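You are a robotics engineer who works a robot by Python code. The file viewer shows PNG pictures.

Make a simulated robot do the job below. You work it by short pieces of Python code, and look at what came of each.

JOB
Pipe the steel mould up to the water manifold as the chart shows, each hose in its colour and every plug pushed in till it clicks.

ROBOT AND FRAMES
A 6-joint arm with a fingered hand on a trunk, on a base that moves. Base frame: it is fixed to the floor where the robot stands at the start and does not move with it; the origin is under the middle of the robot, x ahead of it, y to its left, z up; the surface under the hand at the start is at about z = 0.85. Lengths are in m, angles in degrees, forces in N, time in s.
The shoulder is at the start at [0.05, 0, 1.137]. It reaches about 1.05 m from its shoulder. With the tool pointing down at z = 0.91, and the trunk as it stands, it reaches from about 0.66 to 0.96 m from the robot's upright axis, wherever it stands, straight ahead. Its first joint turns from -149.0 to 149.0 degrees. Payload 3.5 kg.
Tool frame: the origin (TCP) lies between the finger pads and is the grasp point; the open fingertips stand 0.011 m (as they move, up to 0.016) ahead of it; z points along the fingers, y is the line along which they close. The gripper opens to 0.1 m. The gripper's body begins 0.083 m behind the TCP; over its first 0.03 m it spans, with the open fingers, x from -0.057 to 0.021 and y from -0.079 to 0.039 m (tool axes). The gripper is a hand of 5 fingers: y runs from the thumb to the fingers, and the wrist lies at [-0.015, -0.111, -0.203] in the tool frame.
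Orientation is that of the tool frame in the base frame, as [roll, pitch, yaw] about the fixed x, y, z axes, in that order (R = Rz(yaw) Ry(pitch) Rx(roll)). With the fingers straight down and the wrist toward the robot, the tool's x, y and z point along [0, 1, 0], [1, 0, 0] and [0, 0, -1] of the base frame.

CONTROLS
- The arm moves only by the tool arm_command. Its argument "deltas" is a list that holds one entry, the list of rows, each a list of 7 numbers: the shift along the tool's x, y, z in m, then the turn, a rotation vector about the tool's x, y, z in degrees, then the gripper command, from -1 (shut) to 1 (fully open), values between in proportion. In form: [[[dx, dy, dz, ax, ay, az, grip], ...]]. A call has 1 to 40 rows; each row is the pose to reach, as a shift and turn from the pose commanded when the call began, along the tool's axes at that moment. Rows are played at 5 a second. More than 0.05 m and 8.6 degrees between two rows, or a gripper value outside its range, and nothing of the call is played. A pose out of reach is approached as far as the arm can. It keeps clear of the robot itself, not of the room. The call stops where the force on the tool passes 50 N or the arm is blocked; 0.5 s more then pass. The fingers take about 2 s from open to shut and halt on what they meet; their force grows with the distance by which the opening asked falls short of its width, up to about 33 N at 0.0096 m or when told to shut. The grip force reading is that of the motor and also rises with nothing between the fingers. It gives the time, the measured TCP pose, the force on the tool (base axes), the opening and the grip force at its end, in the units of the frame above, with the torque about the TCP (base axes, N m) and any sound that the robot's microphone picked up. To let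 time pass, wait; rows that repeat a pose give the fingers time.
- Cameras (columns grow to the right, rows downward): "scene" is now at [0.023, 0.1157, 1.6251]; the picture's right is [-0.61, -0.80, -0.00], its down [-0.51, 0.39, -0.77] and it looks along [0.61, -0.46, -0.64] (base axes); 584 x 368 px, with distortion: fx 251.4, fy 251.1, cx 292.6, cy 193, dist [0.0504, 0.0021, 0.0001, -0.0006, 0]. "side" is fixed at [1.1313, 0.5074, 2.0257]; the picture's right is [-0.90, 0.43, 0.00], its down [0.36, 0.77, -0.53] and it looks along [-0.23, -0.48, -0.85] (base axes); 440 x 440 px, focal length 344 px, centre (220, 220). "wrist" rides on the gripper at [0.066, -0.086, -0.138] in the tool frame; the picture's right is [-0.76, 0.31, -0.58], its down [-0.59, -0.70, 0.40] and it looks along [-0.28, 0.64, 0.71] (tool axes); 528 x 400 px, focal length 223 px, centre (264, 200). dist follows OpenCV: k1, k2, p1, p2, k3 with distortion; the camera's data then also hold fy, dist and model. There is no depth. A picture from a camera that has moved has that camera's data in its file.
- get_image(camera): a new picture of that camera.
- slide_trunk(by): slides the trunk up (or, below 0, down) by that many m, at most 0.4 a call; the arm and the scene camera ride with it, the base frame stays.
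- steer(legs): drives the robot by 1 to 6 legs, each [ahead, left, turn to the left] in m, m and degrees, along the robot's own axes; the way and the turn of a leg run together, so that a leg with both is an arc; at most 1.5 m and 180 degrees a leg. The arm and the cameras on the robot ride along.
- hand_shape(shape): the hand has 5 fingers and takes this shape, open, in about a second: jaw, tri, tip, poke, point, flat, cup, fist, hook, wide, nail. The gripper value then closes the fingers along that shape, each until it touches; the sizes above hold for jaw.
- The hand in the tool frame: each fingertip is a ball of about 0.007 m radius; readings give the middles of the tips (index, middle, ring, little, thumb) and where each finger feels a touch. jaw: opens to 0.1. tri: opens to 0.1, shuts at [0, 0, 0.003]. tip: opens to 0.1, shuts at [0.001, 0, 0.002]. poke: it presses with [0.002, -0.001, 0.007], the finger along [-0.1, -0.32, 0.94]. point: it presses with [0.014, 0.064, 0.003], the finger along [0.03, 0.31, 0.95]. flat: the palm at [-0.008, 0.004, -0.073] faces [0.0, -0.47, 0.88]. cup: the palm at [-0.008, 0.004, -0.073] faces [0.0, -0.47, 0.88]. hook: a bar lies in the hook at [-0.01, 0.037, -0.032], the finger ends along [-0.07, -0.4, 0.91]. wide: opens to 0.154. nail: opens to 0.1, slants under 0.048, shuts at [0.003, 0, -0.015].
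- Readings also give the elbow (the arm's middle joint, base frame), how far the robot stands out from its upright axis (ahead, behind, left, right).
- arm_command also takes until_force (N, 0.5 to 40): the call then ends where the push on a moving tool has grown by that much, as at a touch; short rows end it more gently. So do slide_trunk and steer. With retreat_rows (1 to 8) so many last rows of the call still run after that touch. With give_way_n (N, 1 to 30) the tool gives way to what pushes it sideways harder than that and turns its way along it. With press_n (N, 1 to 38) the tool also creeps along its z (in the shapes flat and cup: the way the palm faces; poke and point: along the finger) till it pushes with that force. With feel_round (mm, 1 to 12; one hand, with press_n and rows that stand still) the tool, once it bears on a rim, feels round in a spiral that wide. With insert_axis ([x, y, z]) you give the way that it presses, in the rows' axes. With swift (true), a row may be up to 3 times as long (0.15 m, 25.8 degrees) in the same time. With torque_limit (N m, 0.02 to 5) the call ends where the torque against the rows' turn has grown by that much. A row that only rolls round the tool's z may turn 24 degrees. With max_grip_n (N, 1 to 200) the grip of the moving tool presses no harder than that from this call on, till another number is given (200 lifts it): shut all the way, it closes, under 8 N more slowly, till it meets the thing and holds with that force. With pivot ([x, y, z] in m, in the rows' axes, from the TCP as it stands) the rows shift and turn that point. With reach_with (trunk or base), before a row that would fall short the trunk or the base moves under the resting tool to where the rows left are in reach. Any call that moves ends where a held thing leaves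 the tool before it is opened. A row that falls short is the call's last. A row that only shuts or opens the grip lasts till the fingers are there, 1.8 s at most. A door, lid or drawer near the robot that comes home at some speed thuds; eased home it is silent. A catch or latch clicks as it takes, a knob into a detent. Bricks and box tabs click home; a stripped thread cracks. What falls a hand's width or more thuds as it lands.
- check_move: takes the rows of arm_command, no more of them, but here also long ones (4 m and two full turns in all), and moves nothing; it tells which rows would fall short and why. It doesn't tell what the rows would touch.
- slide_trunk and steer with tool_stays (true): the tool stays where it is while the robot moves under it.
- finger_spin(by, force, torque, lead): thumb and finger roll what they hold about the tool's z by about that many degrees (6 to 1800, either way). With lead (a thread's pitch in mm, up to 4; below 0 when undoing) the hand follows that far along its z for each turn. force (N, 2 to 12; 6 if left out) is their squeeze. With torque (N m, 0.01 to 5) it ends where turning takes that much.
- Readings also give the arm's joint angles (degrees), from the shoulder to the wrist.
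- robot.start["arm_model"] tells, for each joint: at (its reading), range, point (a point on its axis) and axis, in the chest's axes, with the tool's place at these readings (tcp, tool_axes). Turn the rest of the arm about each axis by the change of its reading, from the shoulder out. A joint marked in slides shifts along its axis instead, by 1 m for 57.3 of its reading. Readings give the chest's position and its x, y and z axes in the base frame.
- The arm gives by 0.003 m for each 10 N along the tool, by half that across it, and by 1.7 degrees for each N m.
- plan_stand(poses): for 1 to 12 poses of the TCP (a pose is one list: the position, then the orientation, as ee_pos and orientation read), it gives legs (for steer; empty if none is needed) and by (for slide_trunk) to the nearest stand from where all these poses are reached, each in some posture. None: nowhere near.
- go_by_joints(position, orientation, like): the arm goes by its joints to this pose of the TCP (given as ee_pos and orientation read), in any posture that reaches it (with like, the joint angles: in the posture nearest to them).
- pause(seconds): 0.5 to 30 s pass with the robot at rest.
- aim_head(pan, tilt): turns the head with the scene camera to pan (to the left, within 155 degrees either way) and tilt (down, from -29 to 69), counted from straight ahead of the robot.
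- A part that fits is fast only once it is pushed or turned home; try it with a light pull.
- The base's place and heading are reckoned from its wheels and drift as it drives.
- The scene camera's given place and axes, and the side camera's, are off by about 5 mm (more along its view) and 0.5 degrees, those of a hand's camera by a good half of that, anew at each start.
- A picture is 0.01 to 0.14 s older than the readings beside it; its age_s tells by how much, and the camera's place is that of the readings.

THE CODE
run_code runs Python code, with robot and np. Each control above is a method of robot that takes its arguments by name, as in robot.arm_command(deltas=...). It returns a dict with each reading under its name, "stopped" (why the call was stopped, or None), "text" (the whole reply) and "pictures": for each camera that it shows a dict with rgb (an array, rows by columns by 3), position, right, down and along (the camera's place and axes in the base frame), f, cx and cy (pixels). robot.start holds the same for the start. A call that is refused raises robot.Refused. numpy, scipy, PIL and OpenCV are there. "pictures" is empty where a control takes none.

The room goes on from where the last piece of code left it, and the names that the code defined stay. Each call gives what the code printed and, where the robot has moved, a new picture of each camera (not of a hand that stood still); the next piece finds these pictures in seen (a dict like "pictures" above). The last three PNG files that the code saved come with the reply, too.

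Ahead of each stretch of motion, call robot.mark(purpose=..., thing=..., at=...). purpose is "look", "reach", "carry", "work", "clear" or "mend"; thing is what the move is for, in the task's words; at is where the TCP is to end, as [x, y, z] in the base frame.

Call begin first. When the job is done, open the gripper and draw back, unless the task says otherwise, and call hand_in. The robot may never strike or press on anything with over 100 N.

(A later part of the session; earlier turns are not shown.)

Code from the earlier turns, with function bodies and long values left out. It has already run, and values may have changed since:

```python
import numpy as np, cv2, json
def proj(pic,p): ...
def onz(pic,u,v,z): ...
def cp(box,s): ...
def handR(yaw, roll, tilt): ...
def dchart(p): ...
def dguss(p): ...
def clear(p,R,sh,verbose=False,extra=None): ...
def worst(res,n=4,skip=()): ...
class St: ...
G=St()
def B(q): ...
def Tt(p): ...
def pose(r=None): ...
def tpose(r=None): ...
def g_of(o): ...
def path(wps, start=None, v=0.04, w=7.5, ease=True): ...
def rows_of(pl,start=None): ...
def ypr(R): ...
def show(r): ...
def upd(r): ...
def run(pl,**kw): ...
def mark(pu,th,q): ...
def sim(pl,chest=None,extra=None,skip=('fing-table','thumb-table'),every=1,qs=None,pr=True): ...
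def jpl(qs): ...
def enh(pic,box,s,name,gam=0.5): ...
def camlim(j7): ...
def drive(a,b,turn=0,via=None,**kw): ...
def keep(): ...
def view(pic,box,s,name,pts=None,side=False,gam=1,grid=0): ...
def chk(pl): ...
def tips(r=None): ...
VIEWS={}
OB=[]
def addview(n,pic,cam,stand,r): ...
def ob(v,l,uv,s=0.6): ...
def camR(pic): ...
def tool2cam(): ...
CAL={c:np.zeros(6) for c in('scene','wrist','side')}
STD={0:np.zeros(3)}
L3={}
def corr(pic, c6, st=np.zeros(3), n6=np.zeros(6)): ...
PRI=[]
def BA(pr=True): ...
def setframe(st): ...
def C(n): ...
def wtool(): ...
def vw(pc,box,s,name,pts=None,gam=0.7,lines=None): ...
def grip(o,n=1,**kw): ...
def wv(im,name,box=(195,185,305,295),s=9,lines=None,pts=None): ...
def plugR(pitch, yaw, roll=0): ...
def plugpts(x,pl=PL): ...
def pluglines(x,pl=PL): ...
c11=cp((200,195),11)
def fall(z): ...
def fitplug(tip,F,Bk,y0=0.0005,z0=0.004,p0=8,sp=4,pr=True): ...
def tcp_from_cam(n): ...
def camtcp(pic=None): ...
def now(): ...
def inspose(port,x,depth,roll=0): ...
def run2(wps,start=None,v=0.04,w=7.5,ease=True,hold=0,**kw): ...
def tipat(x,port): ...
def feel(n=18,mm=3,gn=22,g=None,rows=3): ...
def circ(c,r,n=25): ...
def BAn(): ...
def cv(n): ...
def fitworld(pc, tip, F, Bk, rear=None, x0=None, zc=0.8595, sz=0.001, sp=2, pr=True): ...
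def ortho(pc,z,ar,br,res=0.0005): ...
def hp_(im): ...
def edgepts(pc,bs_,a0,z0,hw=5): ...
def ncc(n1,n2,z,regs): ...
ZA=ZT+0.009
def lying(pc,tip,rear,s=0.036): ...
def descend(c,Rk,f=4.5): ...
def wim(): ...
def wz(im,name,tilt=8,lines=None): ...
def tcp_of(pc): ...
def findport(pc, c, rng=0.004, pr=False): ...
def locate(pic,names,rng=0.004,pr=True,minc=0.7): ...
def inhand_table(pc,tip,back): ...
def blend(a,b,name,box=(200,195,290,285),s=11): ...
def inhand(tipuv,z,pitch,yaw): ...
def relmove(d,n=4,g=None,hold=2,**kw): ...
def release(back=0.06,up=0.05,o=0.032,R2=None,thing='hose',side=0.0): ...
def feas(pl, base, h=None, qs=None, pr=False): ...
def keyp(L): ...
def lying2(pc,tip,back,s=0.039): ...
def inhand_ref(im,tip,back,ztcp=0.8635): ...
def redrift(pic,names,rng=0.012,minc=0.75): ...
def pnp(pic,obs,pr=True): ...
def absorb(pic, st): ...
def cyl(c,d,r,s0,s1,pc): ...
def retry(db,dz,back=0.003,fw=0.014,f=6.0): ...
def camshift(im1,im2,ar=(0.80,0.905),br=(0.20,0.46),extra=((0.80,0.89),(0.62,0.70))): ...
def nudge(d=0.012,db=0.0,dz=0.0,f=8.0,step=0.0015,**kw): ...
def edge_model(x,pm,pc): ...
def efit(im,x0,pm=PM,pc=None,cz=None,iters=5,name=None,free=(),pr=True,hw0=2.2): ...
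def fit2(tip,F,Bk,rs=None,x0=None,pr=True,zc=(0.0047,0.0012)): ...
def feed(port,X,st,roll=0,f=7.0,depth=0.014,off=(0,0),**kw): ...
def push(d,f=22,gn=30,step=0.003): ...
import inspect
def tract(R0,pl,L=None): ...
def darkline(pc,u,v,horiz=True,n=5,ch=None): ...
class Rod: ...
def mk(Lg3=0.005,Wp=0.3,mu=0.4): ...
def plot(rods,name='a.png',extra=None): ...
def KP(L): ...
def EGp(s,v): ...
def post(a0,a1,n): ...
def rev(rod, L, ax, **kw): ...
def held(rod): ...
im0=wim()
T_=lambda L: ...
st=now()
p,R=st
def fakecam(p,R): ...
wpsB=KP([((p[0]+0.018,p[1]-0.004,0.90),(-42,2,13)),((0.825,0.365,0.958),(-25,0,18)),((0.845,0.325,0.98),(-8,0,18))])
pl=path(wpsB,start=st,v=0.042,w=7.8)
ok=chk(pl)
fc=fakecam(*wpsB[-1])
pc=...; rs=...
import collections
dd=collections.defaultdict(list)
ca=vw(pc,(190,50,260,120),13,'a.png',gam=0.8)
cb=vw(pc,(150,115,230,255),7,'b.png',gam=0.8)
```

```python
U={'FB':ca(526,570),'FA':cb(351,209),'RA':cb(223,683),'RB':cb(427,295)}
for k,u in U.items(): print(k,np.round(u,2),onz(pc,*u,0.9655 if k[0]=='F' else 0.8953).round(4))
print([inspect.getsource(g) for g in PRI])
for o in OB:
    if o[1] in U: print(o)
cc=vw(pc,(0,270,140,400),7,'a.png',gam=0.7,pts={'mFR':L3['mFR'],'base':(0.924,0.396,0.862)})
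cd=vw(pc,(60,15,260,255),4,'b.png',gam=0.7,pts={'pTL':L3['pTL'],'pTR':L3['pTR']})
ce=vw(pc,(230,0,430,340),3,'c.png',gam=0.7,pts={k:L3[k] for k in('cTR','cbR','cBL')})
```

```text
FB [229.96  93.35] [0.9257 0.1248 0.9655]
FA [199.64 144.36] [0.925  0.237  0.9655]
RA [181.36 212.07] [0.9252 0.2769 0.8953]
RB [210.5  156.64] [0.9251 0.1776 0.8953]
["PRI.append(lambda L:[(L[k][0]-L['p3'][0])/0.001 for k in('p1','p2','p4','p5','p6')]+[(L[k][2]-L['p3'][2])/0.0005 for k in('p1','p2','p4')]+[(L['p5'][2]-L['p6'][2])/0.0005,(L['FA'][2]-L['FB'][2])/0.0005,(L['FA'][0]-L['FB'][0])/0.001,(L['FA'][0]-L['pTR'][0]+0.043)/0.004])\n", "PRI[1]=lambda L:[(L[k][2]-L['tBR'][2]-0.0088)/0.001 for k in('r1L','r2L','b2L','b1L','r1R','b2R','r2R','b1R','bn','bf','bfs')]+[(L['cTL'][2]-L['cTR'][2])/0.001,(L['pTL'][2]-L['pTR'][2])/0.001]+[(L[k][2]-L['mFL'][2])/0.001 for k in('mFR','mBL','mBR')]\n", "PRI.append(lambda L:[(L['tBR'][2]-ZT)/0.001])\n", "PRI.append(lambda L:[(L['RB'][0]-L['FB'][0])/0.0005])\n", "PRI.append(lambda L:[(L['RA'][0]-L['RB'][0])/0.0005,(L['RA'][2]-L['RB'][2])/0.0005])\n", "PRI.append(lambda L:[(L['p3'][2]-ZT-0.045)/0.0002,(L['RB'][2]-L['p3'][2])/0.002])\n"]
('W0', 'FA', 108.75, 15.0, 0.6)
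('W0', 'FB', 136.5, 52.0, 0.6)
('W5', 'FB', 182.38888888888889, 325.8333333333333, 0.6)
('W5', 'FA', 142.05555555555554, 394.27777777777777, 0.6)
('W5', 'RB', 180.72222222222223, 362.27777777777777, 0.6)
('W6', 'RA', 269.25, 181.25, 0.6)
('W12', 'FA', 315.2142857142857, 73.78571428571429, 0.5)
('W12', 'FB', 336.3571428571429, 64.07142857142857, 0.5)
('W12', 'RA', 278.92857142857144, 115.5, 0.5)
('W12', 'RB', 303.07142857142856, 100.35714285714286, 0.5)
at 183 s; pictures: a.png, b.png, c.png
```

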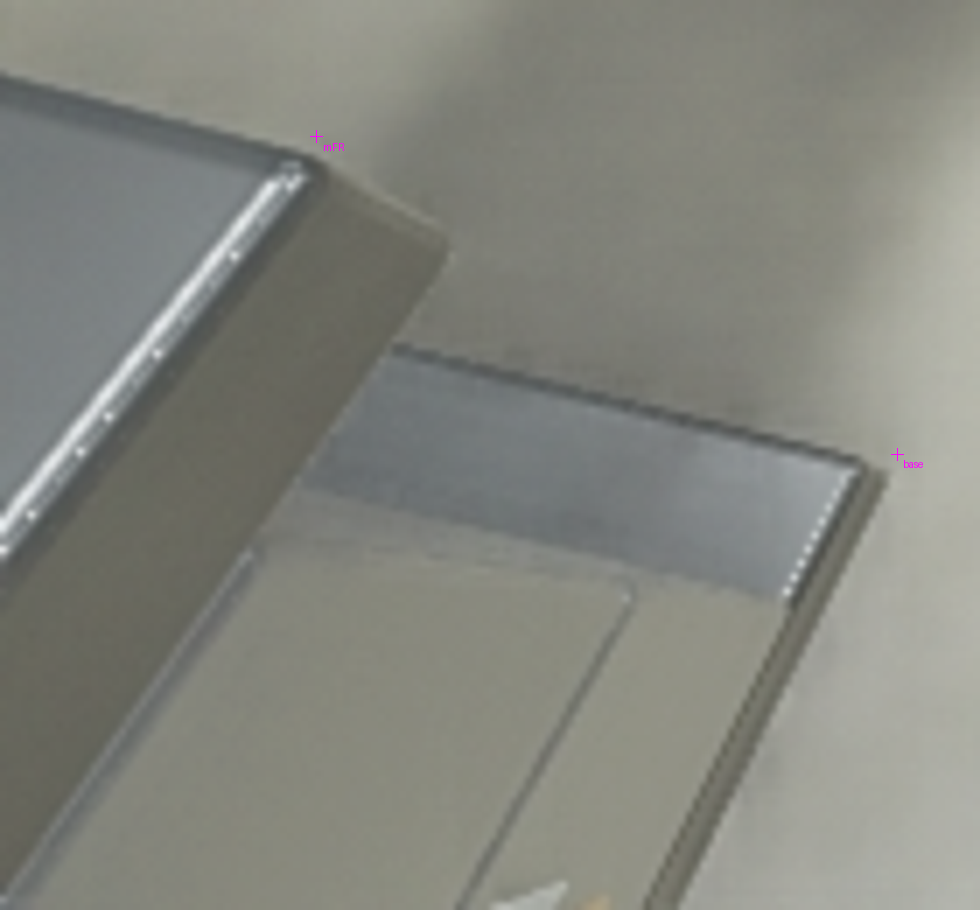

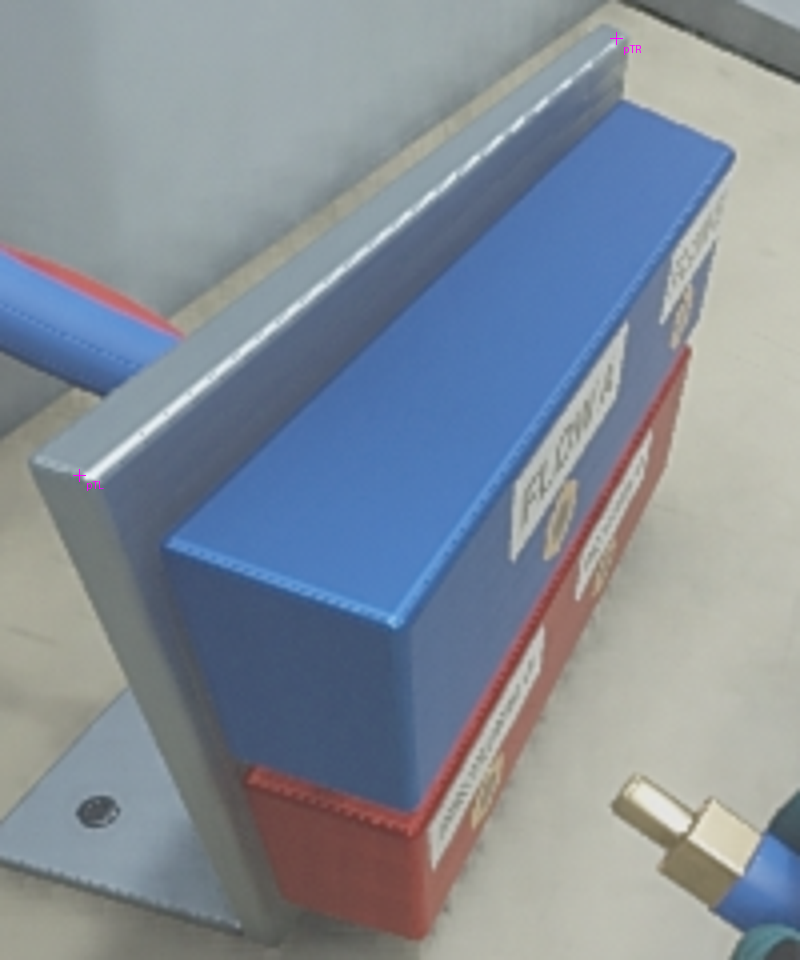

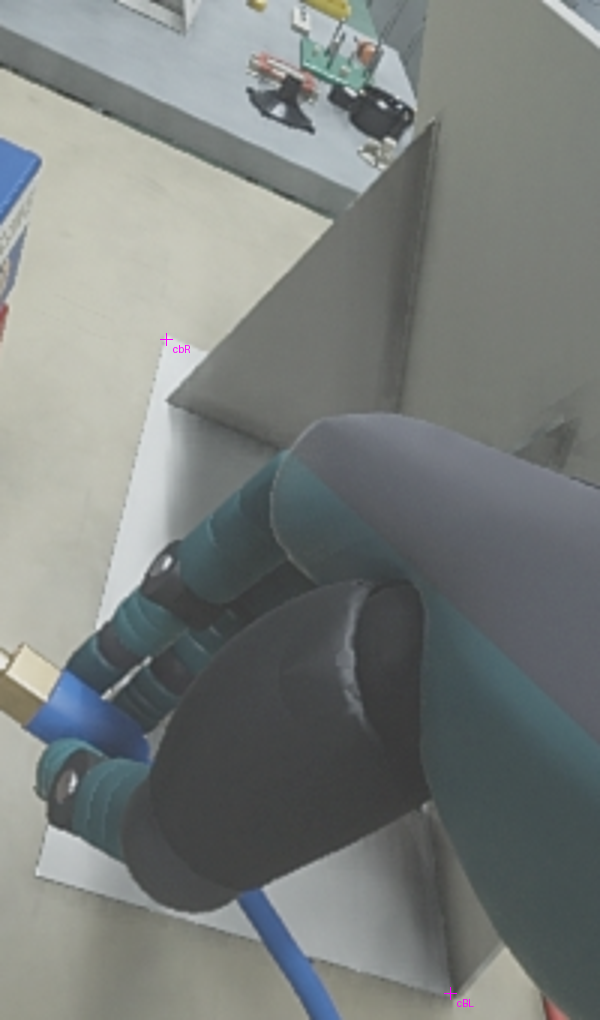

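```python
for k,u in U.items(): ob('W14',k,u,0.4)
ob('W14','cbR',ce(166,340),0.6);ob('W14','cBL',ce(452,996),0.8)
PRI.append(lambda L:[(L['FA'][2]-L['p5'][2])/0.0007,(L['RB'][2]-L['p3'][2])/0.0005])
BAn();print({k:L3[k].round(4) for k in('FA','FB','RA','RB','p4','p5','p6','cTL','cTR')})
x1=fit2(np.array(c11(172,190)),T_([(418,212),(352,322),(268,408)]),T_([(562,312),(503,428),(420,522)]),rs)
st=now()
wpsB=KP([((0.866,0.275,0.988),(-18,0,17)),((0.870,0.185,0.986),(-15,0,14)),((0.8685,L3['FB'][1]+0.001,0.974),(3,0,8))])
pl=path(wpsB,start=st,v=0.04,w=7.8);sim(pl,every=1);ok=chk(pl)
```

```text
cost 55.05825514378736 696
{'scene': array([ 3.19,  1.66, -4.9 , -0.05, -0.1 ,  0.15]), 'wrist': array([-2.22,  2.52,  6.71, -0.03, -0.04, -0.27]), 'side': array([-0.37, -0.4 ,  1.54, -0.22, -0.06, -0.18])}
{0: array([0., 0., 0.]), 1: array([ 3.52, -3.53, -0.02]), 2: array([ 2.68, -1.71,  0.  ]), 3: array([1.69, 3.32, 0.05]), 5: array([-0.07,  5.13,  0.08])}
[('W2', 'tBR', array([-1.5, -0.3])), ('tips', [[-0.2, -0.1], [1.1, -0.3], [1.6, -0.1], [-0.4, -0.3], [0.2, 0.5], [-0.3, -0.2], [0.1, -0.3]])]
{'FA': array([0.9245, 0.2367, 0.9654]), 'FB': array([0.9248, 0.1268, 0.9657]), 'RA': array([0.9247, 0.2768, 0.8953]), 'RB': array([0.9248, 0.1778, 0.8954]), 'p4': array([0.9236, 0.4465, 0.8954]), 'p5': array([0.9234, 0.6223, 0.9656]), 'p6': array([0.9235, 0.4817, 0.9657]), 'cTL': array([0.7865, 0.3269, 1.1157]), 'cTR': array([ 0.7879, -0.092 ,  1.1154])}
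tip [0.0396 0.0032 0.0101] pitch,yaw,roll [ 8.2  4.8 -2.2] centre [-0.0001  0.0044] cost 4.1 sig [0.     0.7569 0.6533]
0 [0.852 0.312 0.983] [ 13.  86.   7. -41. -85. 118.] 0.0 [('palm-chart', 0.0175), ('wrist-chart', 0.0292)]
1 [0.865 0.283 0.988] [ 16.  87.   8. -40. -88. 119.] 0.0 [('fing-gusset', 0.021), ('wrist-chart', 0.0219)]
2 [0.868 0.251 0.988] [ 19.  87.   8. -40. -87. 117.] 0.0 [('wrist-chart', 0.0194), ('palm-gusset', 0.0215)]
3 [0.869 0.216 0.987] [ 22.  87.   8. -40. -85. 113.] 0.0 [('wrist-chart', 0.0213), ('arm-chart', 0.0246)]
4 [0.87  0.187 0.986] [ 25.  87.   9. -39. -83. 109.] 0.0 [('wrist-chart', 0.0229), ('arm-chart', 0.0229)]
5 [0.87  0.164 0.984] [ 28.  87.   8. -38. -80. 101.] 0.0 [('wrist-chart', 0.0196), ('arm-chart', 0.022)]
6 [0.87  0.144 0.98 ] [ 30.  87.   8. -37. -76.  94.] 0.0 [('wrist-chart', 0.0159), ('arm-chart', 0.02)]
7 [0.869 0.132 0.976] [ 32.  87.   8. -36. -74.  88.] 0.0 [('wrist-chart', 0.0131), ('arm-chart', 0.0173)]
8 [0.868 0.128 0.974] [ 32.  87.   8. -36. -73.  85.] 0.0 [('wrist-chart', 0.0118), ('arm-chart', 0.016)]
worst [('wrist-chart', 0.0118), ('arm-chart', 0.016), ('palm-chart', 0.0175), ('fing-gusset', 0.021), ('palm-gusset', 0.0215)]
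every row is in reach
at 184 s; pictures: scene, wrist, side
```

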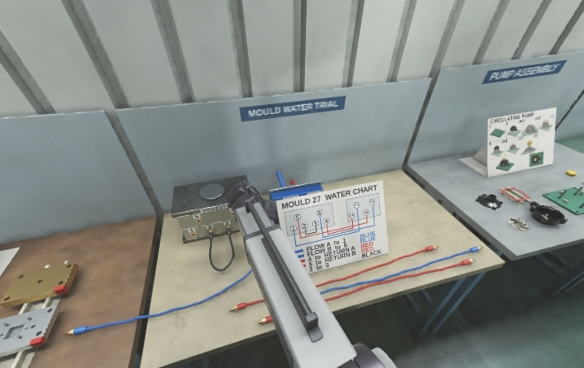

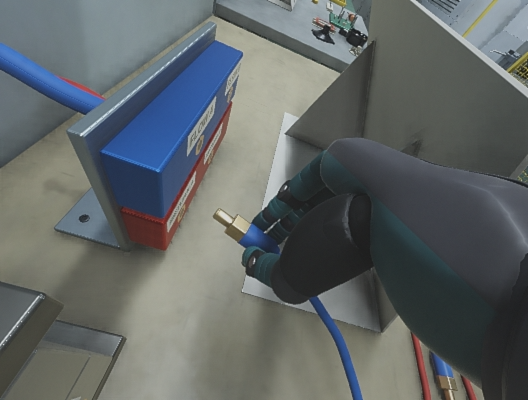

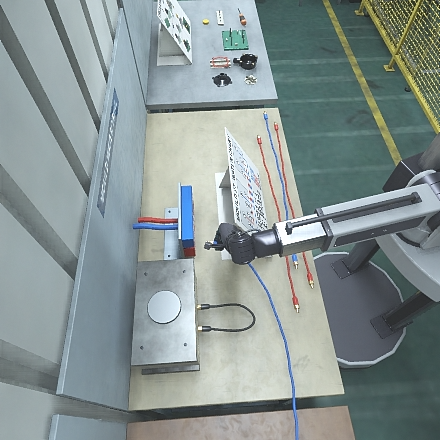

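```python
st=now();G.grip=-1.0
mark('carry','blue hose 1, right plug to FLOW B',[0.9,0.127,0.968])
run2(wpsB,start=st,v=0.04,w=7.8,max_grip_n=25);rs=[G.r];print(G.r.get('touch'),G.r['fingertips'])
im2=wim();wz(im2,'a.png');pc=corr(im2,CAL['wrist'],STD[G.stand])
cc=vw(pc,(130,130,290,290),6,'b.png',pts={k:L3[k] for k in('FB','RB')})
```

```text
t 185.5 stop stopped in row 7: the held thing left the tool; the commanded pose is now the measured one TCP(table) [0.8717 0.1846 0.986 ] yaw/roll/tilt [-14.5  -0.1  13.4] F [ 0.7 -0.2 -1. ] open 0.0001 gf 24.7 q [25.4, 87.1, 0.0, 8.8, -38.9, -83.5, 108.1]
   joints allow a turn about the tool's z of [80.0, -260.0]
   heard thud
   stopped in row 7 the held thing left the tool; the commanded pose is now the measured one
None [[0.0059, 0.0055, 0.0022], [-0.0117, 0.0032, 0.0044], [-0.0278, 0.0026, 0.0007], [-0.0431, 0.0049, -0.0124], [-0.0018, 0.0024, -0.0002]]
at 186 s; pictures: scene, wrist, side, a.png, b.png
```

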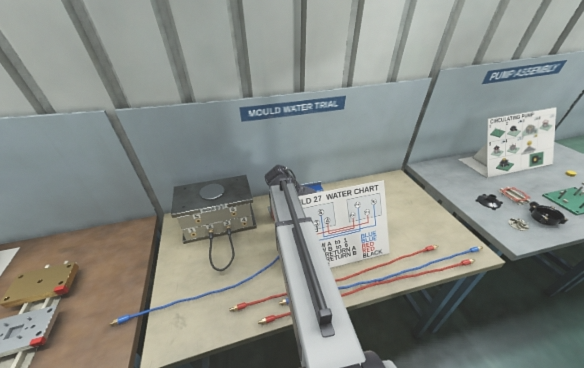

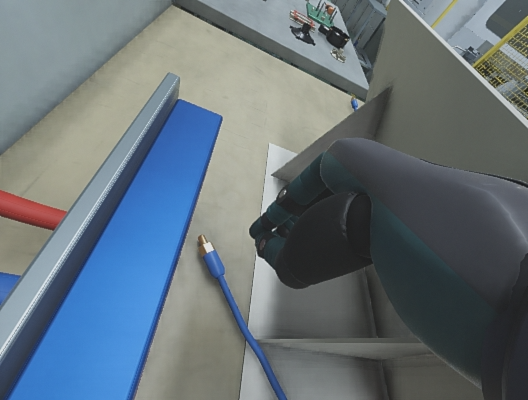

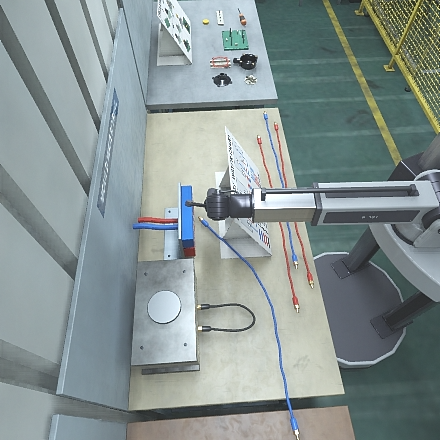

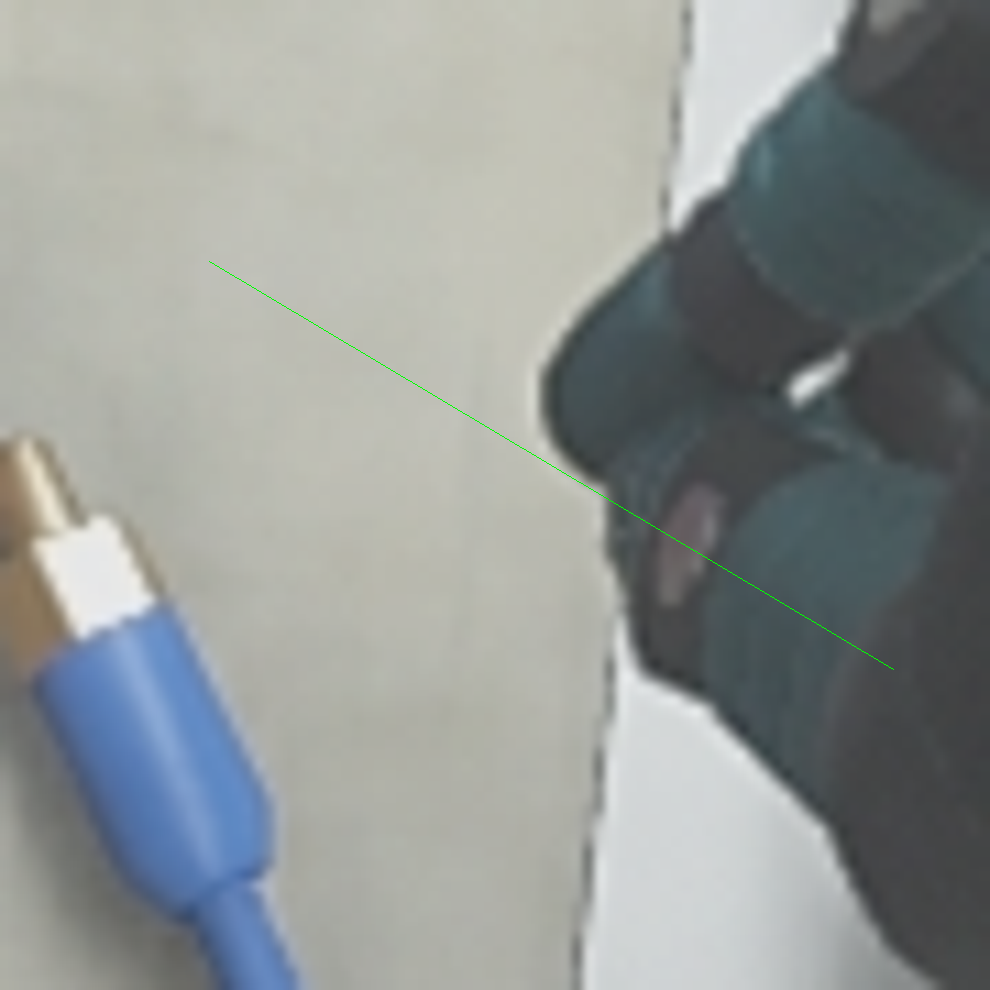

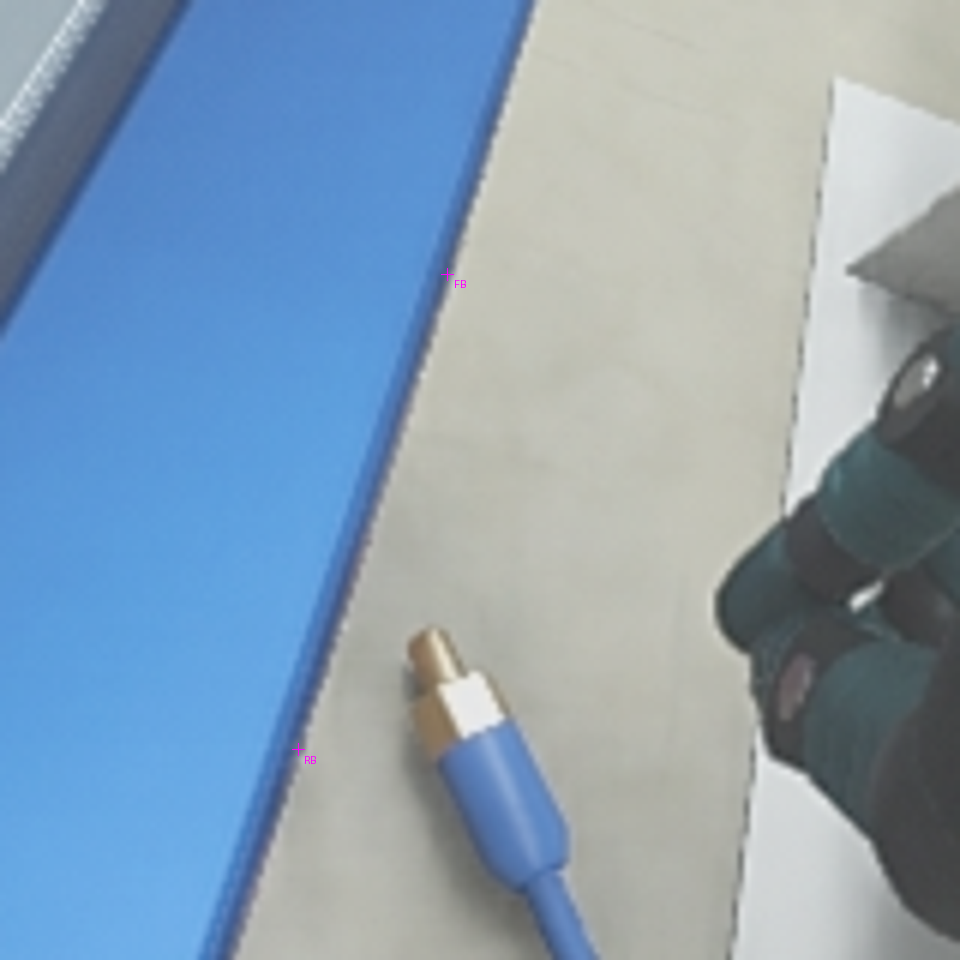

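```python
for r,_,_ in G.log:
    if r['gripper_force']>5 and r['opening']>0.005:
        f=np.array(r['fingertips'])*1000;t=r.get('touch') or [None]*5
        print(r['clock'],round(r['gripper_force']),round(r['opening']*1000,1),'I',f[0].round(1),'M',f[1].round(1),'R',f[2].round(1)[1:],'T',f[4].round(1),'|',[None if x is None else (np.array(x)*1000).round(1).tolist() for x in (t[0],t[1],t[2],t[4])])
```

```text
11.4 29 13.3 I [ 6.5 14.6  4. ] M [-10.4  15.8   3.2] R [10.5 -0.1] T [ 1.9 -9.   0.9] | [[6.1, 10.9, 5.1], [-9.4, 11.6, 4.7], None, [0.2, -4.9, 2.8]]
18.3 16 16.1 I [ 6.  14.4  2.3] M [-10.9  14.3   3.7] R [8.1 1. ] T [ -0.7 -15.    2.2] | [[6.5, 9.1, 4.2], [-11.7, 9.4, 3.1], None, [-0.1, -8.6, 2.8]]
20.3 16 10.3 I [ 6.  14.4  2.3] M [-10.7  13.8   5.1] R [8.5 0.9] T [  0.6 -13.9   2.7] | [[5.5, 8.8, 3.6], [-11.0, 8.7, 3.6], None, [0.0, -9.7, 4.1]]
25.6 16 9.9 I [ 6.5 12.8  3. ] M [-10.7  13.8   5.1] R [ 6.4 -0.5] T [  0.9 -12.7   2.5] | [[5.9, 9.0, 3.9], [-11.0, 9.9, 6.2], None, [0.2, -8.5, 3.8]]
29.4 16 8.0 I [ 6.3 12.   3.7] M [-11.8  13.3   4.7] R [6.1 0.2] T [ -0.4 -13.2   2.1] | [[5.8, 7.4, 4.1], [-10.9, 7.3, 6.7], None, [0.5, -7.3, 4.6]]
36.0 11 8.0 I [ 6.7 12.   2.2] M [-10.2  12.5   4.5] R [6.1 0.2] T [  0.9 -14.6   2.8] | [[6.8, 8.7, 4.1], [-10.2, 7.5, 6.8], None, [1.1, -9.2, 4.0]]
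41.1 14 17.4 I [ 5.7 15.5  4.1] M [-10.2  13.2   3. ] R [10.1  0.1] T [ -0.3 -13.7   2.3] | [[5.8, 9.8, 3.9], [-11.7, 10.9, 6.9], None, [0.5, -7.5, 2.0]]
42.7 10 14.6 I [ 7.4 15.1  2.6] M [-11.2  12.3   3.3] R [8.8 0.2] T [  1.1 -14.1   2.5] | [[7.5, 9.9, 3.3], [-9.1, 8.2, 3.6], None, [0.0, -8.6, 2.3]]
44.0 10 14.6 I [ 6.9 14.2  3.3] M [-11.2  12.3   3.3] R [8.8 0.2] T [ -0.3 -14.1   2.8] | [[7.3, 9.9, 3.6], [-7.8, 7.8, 3.6], None, [-1.2, -8.8, 1.2]]
45.4 14 12.4 I [ 6.2 13.6  2.6] M [-10.3  11.8   3.1] R [8.2 0. ] T [  0.4 -14.4   1.7] | [[5.6, 8.4, 4.6], [-7.6, 6.7, 3.7], None, [-0.9, -10.5, 2.4]]
78.1 14 14.1 I [ 5.6 13.1  3.3] M [-10.9  14.9   3.8] R [10.9  0.3] T [  1.1 -14.3   1.8] | [[5.7, 9.7, 3.2], [-13.3, 11.7, 6.7], None, [-0.5, -7.8, 2.7]]
79.8 14 12.0 I [ 5.6 13.1  3.3] M [-9.8 14.   4.7] R [8.6 0.8] T [  0.8 -13.8   1.5] | [[7.1, 8.6, 2.8], [-9.9, 8.7, 4.2], None, [0.1, -7.8, 2.4]]
82.9 14 11.9 I [ 7.  13.8  4. ] M [-9.8 14.   4.7] R [8.6 0.8] T [  0.8 -13.4   2.9] | [[7.8, 10.1, 3.0], [-9.9, 8.9, 4.3], None, [1.4, -8.5, 2.9]]
84.8 16 6.5 I [ 4.8 12.7  3.3] M [-12.   14.1   5.3] R [8.6 0.8] T [ -3.9 -13.4   2.4] | [[4.6, 9.0, 3.8], [-12.0, 8.7, 5.0], [-23.4, 5.7, 1.9], [-3.8, -9.2, 2.7]]
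86.1 14 5.7 I [ 4.8 12.7  3.3] M [-12.6  13.    5.3] R [8.  0.8] T [ -5.8 -13.9   2.7] | [[5.7, 8.7, 5.4], [-11.7, 9.3, 5.2], [-26.3, 6.1, 2.0], [-6.1, -8.6, 4.0]]
87.1 13 5.8 I [ 7.1 12.2  3.1] M [-10.9  12.5   4.8] R [ 4.7 -0.1] T [ -0.8 -15.3   3.5] | [[6.5, 8.0, 5.7], [-10.9, 8.4, 4.6], None, [-1.3, -9.8, 4.0]]
97.9 6 29.6 I [ 5.3 21.   4. ] M [-11.5  22.2   2.6] R [24.5  0. ] T [  0.7 -15.9   1.2] | [None, [-14.9, 23.7, 10.7], None, None]
99.4 15 16.1 I [ 5.6 15.8  4. ] M [-11.   15.8   4.1] R [12.3  0.1] T [  1.2 -11.7   1.6] | [[5.1, 11.2, 2.6], [-12.2, 11.0, 3.6], None, [0.2, -6.7, 2.6]]
102.3 15 15.4 I [ 5.6 15.8  4. ] M [-10.3  14.2   3.9] R [11.4 -0.3] T [  1.2 -11.7   1.6] | [[5.6, 10.9, 3.7], [-10.9, 9.7, 3.4], None, [0.2, -6.9, 2.3]]
104.1 15 15.5 I [ 5.6 16.3  3.8] M [-11.   13.6   1.9] R [11.4 -0.3] T [  2.8 -11.6   1.4] | [[6.6, 11.9, 4.2], [-9.9, 8.6, 3.2], None, [1.7, -7.3, 2.2]]
107.7 15 14.3 I [ 5.6 16.3  3.8] M [-11.   14.6   4.3] R [9.9 0.3] T [  1.9 -11.3   2.2] | [[6.8, 12.4, 5.5], [-9.0, 10.4, 3.4], None, [0.5, -5.5, 2.5]]
110.8 15 14.2 I [ 5.6 16.3  3.8] M [-11.   14.6   4.3] R [9.9 0.3] T [  1.9 -11.3   2.2] | [[5.9, 12.4, 4.7], [-10.5, 10.0, 2.9], None, [1.7, -6.4, 3.4]]
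111.3 15 14.2 I [ 5.6 16.3  3.8] M [-11.   14.6   4.3] R [9.9 0.3] T [  1.9 -11.3   2.2] | [[5.6, 12.1, 5.0], [-10.3, 9.7, 3.1], None, [0.9, -6.2, 3.0]]
113.3 15 13.9 I [ 6.  16.4  3.9] M [-10.   15.9   3.7] R [9.9 0.3] T [  1.4 -11.3   2.2] | [[5.7, 12.2, 4.9], [-10.1, 9.5, 2.6], None, [0.8, -5.6, 3.0]]
114.9 16 13.7 I [ 6.  16.4  3.9] M [-10.6  15.2   3.3] R [9.9 0.3] T [ -0.2 -11.2   1.7] | [[5.9, 12.6, 5.1], [-9.9, 10.9, 3.1], None, [-1.2, -5.8, 2.7]]
116.2 15 13.8 I [ 6.  16.4  3.9] M [-9.4 15.4  4.3] R [9.9 0.3] T [  0.9 -11.1   2.7] | [[6.3, 12.7, 4.7], [-9.1, 10.2, 2.9], None, [-0.8, -5.5, 3.7]]
117.8 15 12.6 I [ 5.  17.3  4.3] M [-11.6  14.1   3.9] R [9.9 0.3] T [  3.9 -10.7   2.2] | [[6.3, 13.5, 4.7], [-10.7, 9.2, 3.8], None, [1.9, -5.8, 3.3]]
119.3 27 9.7 I [ 8.1 16.2  3.9] M [-11.2  14.4   4.2] R [8.3 1. ] T [  2.6 -10.5   2. ] | [[8.4, 12.4, 4.6], [-9.7, 10.4, 4.2], None, [1.9, -5.4, 3.0]]
121.9 26 9.5 I [ 8.1 16.2  3.9] M [-12.1  14.2   4.1] R [8.  1.1] T [  2.6 -10.5   2. ] | [[6.9, 12.0, 5.2], [-11.7, 10.4, 3.8], None, [1.3, -4.6, 3.0]]
123.6 5 5.8 I [ 5.7 12.2  2.5] M [-11.9  13.3   4.7] R [5.8 0.8] T [ -3.3 -11.8   3.6] | [[5.8, 7.2, 5.4], [-10.9, 8.9, 6.3], [-24.8, 2.0, 2.3], [-3.7, -8.1, 4.8]]
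134.9 15 12.6 I [ 5.2 12.9  3.2] M [-11.1  13.6   4. ] R [8.5 1.3] T [  0.5 -14.3   2.2] | [[5.1, 9.6, 4.1], [-11.2, 8.9, 4.0], None, [1.5, -8.9, 3.9]]
138.9 15 13.3 I [ 6.  12.1  3. ] M [-11.1  13.6   4. ] R [9.4 0.8] T [  2.3 -14.2   1.8] | [[6.1, 9.3, 4.5], [-11.7, 9.0, 3.9], None, [1.0, -9.0, 4.5]]
141.4 15 13.3 I [ 6.  12.1  3. ] M [-11.1  13.6   4. ] R [9.4 0.8] T [  2.3 -14.2   1.8] | [[6.4, 8.9, 3.8], [-11.4, 9.2, 4.4], None, [1.1, -9.2, 4.3]]
146.5 15 13.1 I [ 6.  12.1  3. ] M [-10.4  12.7   4.4] R [8.6 1.3] T [  2.2 -13.4   1.8] | [[6.2, 9.5, 3.6], [-11.5, 8.8, 4.7], None, [1.4, -9.5, 3.5]]
159.7 15 11.9 I [ 4.6 13.   3.5] M [-11.   11.4   4.5] R [6.8 0.9] T [  0.9 -14.6   2.1] | [[5.1, 8.2, 4.4], [-11.0, 7.4, 5.5], None, [-0.1, -10.0, 2.8]]
161.9 15 12.0 I [ 4.6 13.   3.5] M [-11.   11.4   4.5] R [6.8 0.9] T [  0.9 -14.6   2.1] | [[5.1, 7.7, 3.9], [-10.3, 7.0, 3.0], None, [0.8, -10.3, 2.9]]
181.1 16 15.3 I [ 5.9 13.1  3.1] M [-11.6  12.5   4.2] R [10.2  0.4] T [  1.9 -16.1   1.7] | [[6.5, 7.5, 5.0], [-11.0, 8.7, 5.2], None, [-0.3, -9.8, 4.1]]
183.3 16 12.6 I [ 5.9 13.1  3.1] M [-11.6  12.5   4.2] R [7.3 1. ] T [  0.8 -13.8   2.7] | [[6.3, 8.2, 4.2], [-10.7, 7.9, 3.1], None, [0.9, -8.1, 3.3]]
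at 186 s; pictures: none, as the robot has not moved
```

```python
ps=robot.get_image(camera='side')['pictures']['side'];pcS=corr(ps,CAL['side']);cs=vw(pcS,(170,190,410,440),4,'b.png')
cw=cp((130,130),6);print(onz(pc,*cw(425,632),ZA),onz(pc,*cw(545,882),ZA))
def trace(pc,col='blue',box=(0,0,440,440)):
    rgb=pc['rgb'].astype(float);return (rgb[...,2]-rgb[...,0]) if col=='blue' else (rgb[...,0]-rgb[...,2])
pn=seen['scene'];pcN=corr(pn,CAL['scene'],STD[G.stand]);cN=vw(pcN,(80,170,330,368),4,'c.png')
```

```text
[0.9081 0.1346 0.8592] [0.8726 0.1801 0.8592]
at 186 s; pictures: b.png, c.png
```

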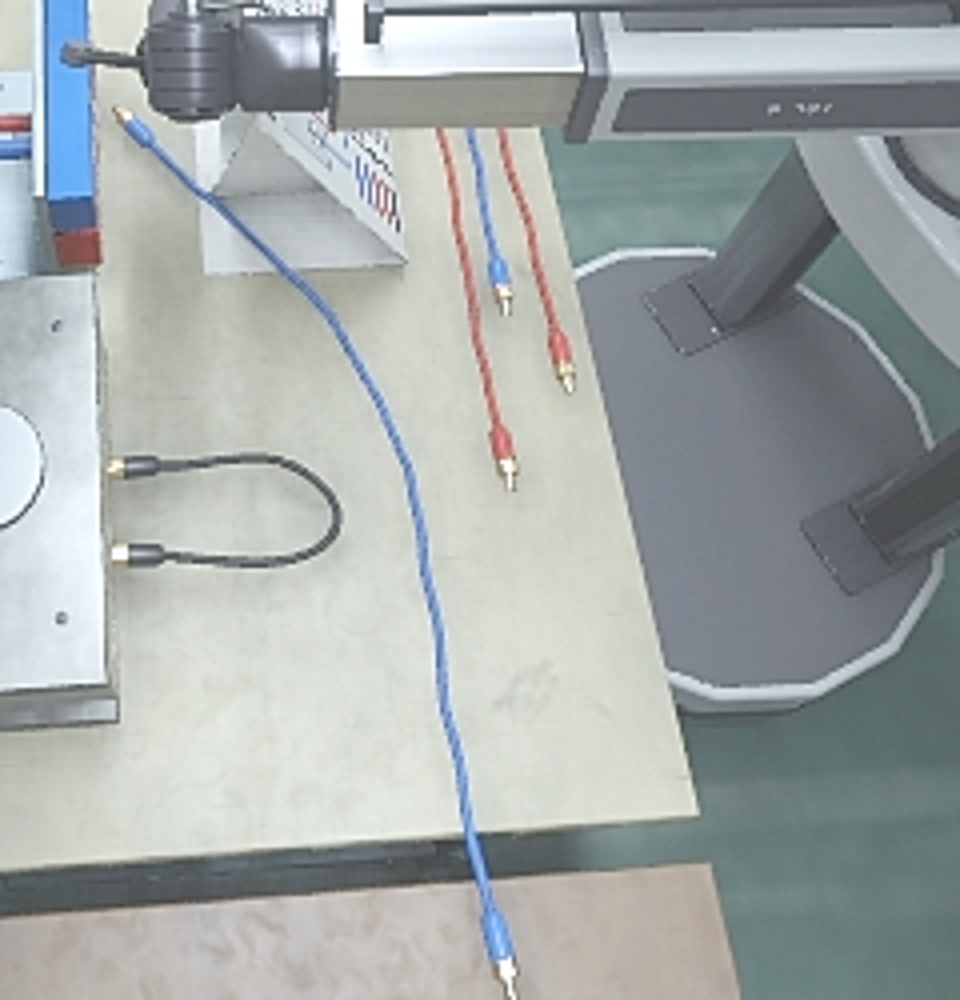

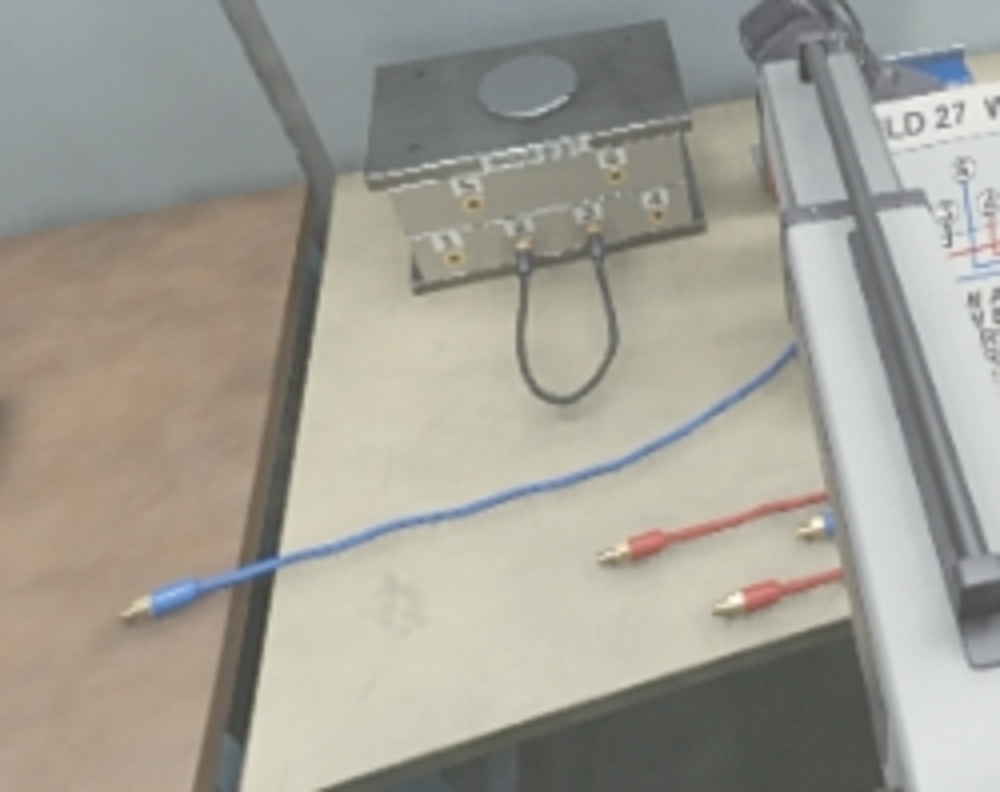

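```python
D0=VIEWS['D0']['pic']
blend(D0,ps,'a.png',box=(200,115,290,270),s=7)
pc=corr(im2,CAL['wrist'],STD[G.stand])
cw=vw(pc,(220,60,528,400),3,'b.png',pts={'cbR':L3['cbR'],'gR':(0.815,-0.011,0.853),'gL':(0.815,0.242,0.853),'gLt':(0.757,0.242,1.07),'gRt':(0.757,-0.011,1.07),'cTR':L3['cTR']},lines=[[(0.8275,-0.09,0.852),(0.8275,0.32,0.852)]])
```

```text
at 186 s; pictures: a.png, b.png
```

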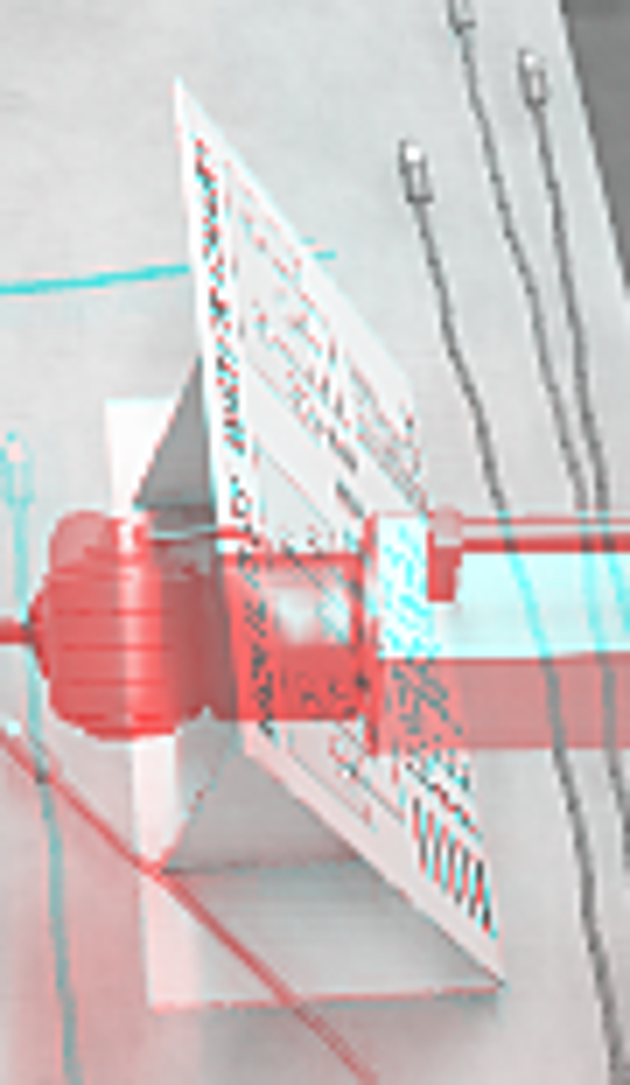

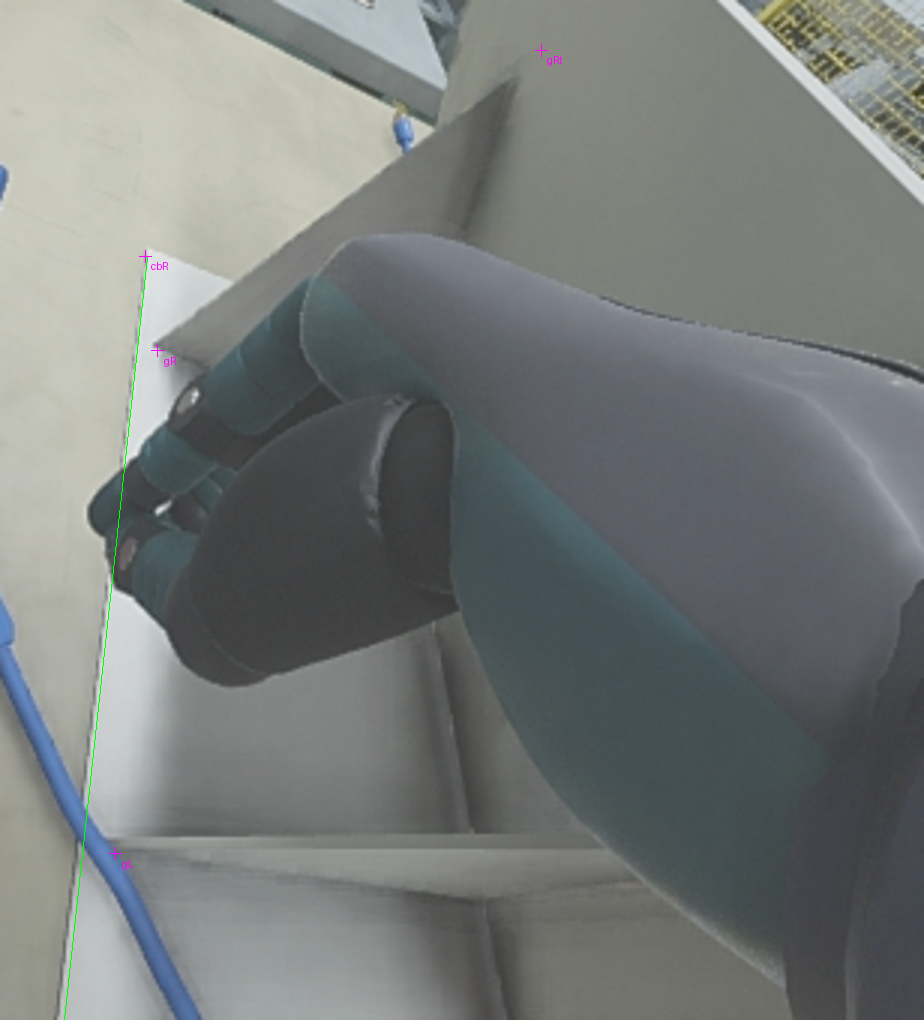

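```python
CH0=dict(cTL=L3['cTL'].copy(),cTR=L3['cTR'].copy(),cBL=L3['cBL'].copy(),cBR=L3['cBR'].copy(),cbR=L3['cbR'].copy())
Rc=handR(90,-29.5,0);print(Rc.round(2))
gp=np.array([0.7765,0.17,1.094]);pre=gp-Rc[:,2]*0.05
st=now();go=g_of(0.04)
wpsC=[((0.872,0.185,1.06),handR(-8,0,5),go),((0.86,0.18,1.135),handR(25,-12,0),go),((0.825,0.172,1.155),handR(70,-25,0),go),(pre,Rc,go)]
pl=path(wpsC,start=st,v=0.04,w=7.8);q=sim(pl,every=2);print(len(pl));ok=chk(pl)
pl2=pl+path([(gp,Rc),(gp+[0.04,-0.29,0],Rc)],start=(pre,Rc));print(feas(pl2,[0.164,0.337,1.21]));print(len(pl2));chk(pl2[::2])
```

```text
[[ 0.    0.87 -0.49]
 [ 1.   -0.    0.  ]
 [ 0.   -0.49 -0.87]]
0 [0.871 0.186 1.006] [ 26.  89.   9. -38. -86. 104.] 0.0 [('palm-chart', 0.0226), ('wrist-chart', 0.029)]
2 [0.872 0.185 1.07 ] [ 27.  96.  10. -36. -91.  89.] 0.0 [('palm-chart', 0.0235), ('fing-chart', 0.0263)]
4 [0.868 0.183 1.107] [ 29. 100.   9. -30. -89.  73.] 0.0 [('fing-chart', 0.0339), ('palm-chart', 0.0515)]
6 [0.862 0.181 1.131] [ 32. 103.   9. -22. -88.  57.] 0.0 [('fing-chart', 0.0386), ('thumb-chart', 0.0596)]
8 [0.855 0.178 1.142] [ 34. 104.   9. -16. -88.  41.] 0.0 [('fing-chart', 0.0454), ('thumb-chart', 0.0518)]
10 [0.845 0.176 1.15 ] [ 36. 105.   9.  -9. -89.  26.] 0.0 [('thumb-chart', 0.0444), ('fing-chart', 0.05)]
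12 [0.833 0.173 1.154] [ 38. 106.  10.  -3. -92.  11.] 0.0 [('thumb-chart', 0.0379), ('fing-chart', 0.0475)]
14 [0.819 0.171 1.153] [ 39. 106.  10.   1. -95.  -4.] 0.0 [('thumb-chart', 0.0304), ('fing-chart', 0.0406)]
16 [0.804 0.17  1.141] [ 40. 104.  10.   2. -97. -16.] 0.0 [('thumb-chart', 0.0157), ('fing-chart', 0.025)]
17 [0.801 0.17  1.138] [ 40. 104.  10.   2. -97. -18.] 0.0 [('thumb-chart', 0.0129), ('fing-chart', 0.0217)]
worst [('thumb-chart', 0.0129), ('palm-chart', 0.017), ('fing-chart', 0.0217), ('wrist-chart', 0.029), ('thumb-manif', 0.0377)]
18
every row is in reach
({'slide': 1.227, 'bend': 17.894, 'j5': 125.708, 'j7': 67.962, 'j1': 86.882, 'clr': -0.011}, 'thumb-chart')
31
every row is in reach
at 186 s; pictures: scene, wrist, side
```

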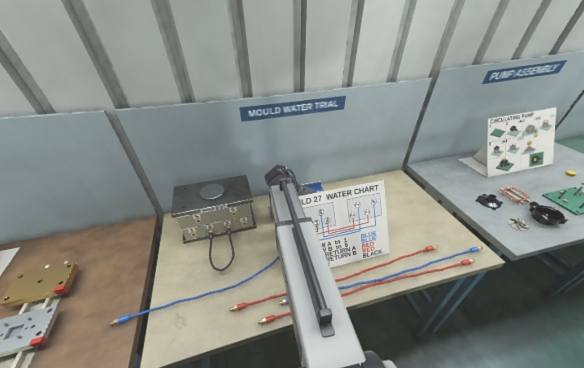

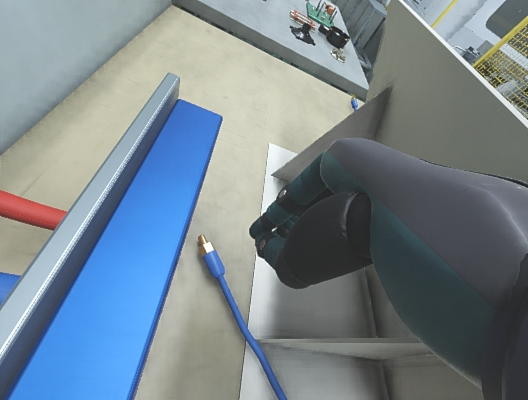

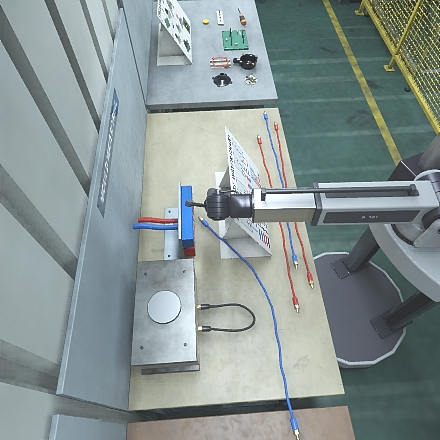

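```python
st=now()
wpsC=[((0.88,0.185,1.06),handR(-10,0,4),go),((0.866,0.18,1.135),handR(22,-12,0),go),((0.828,0.172,1.157),handR(70,-25,0),go),(pre,Rc,go)]
mark('reach','chart, to slide it aside',gp)
run2(wpsC,start=st,v=0.04,w=7.8)
im=wim();pc=corr(im,CAL['wrist'],STD[G.stand])
cc=vw(pc,(0,0,528,400),2,'a.png',pts={'cTL':CH0['cTL'],'gp':gp},lines=[[CH0['cTL'],(0.787,0.1,1.1156)]])
```

```text
t 190.3 stop None TCP(table) [0.8031 0.1702 1.139 ] yaw/roll/tilt [ 89.9 -29.8  -0.3] F [0.1 0.1 0.4] open 0.0405 gf 0.0 q [39.5, 104.2, 0.0, 9.8, 2.0, -97.2, -18.0]
   joints allow a turn about the tool's z of [90.0, -30.0]
at 190 s; pictures: scene, wrist, side, a.png
```

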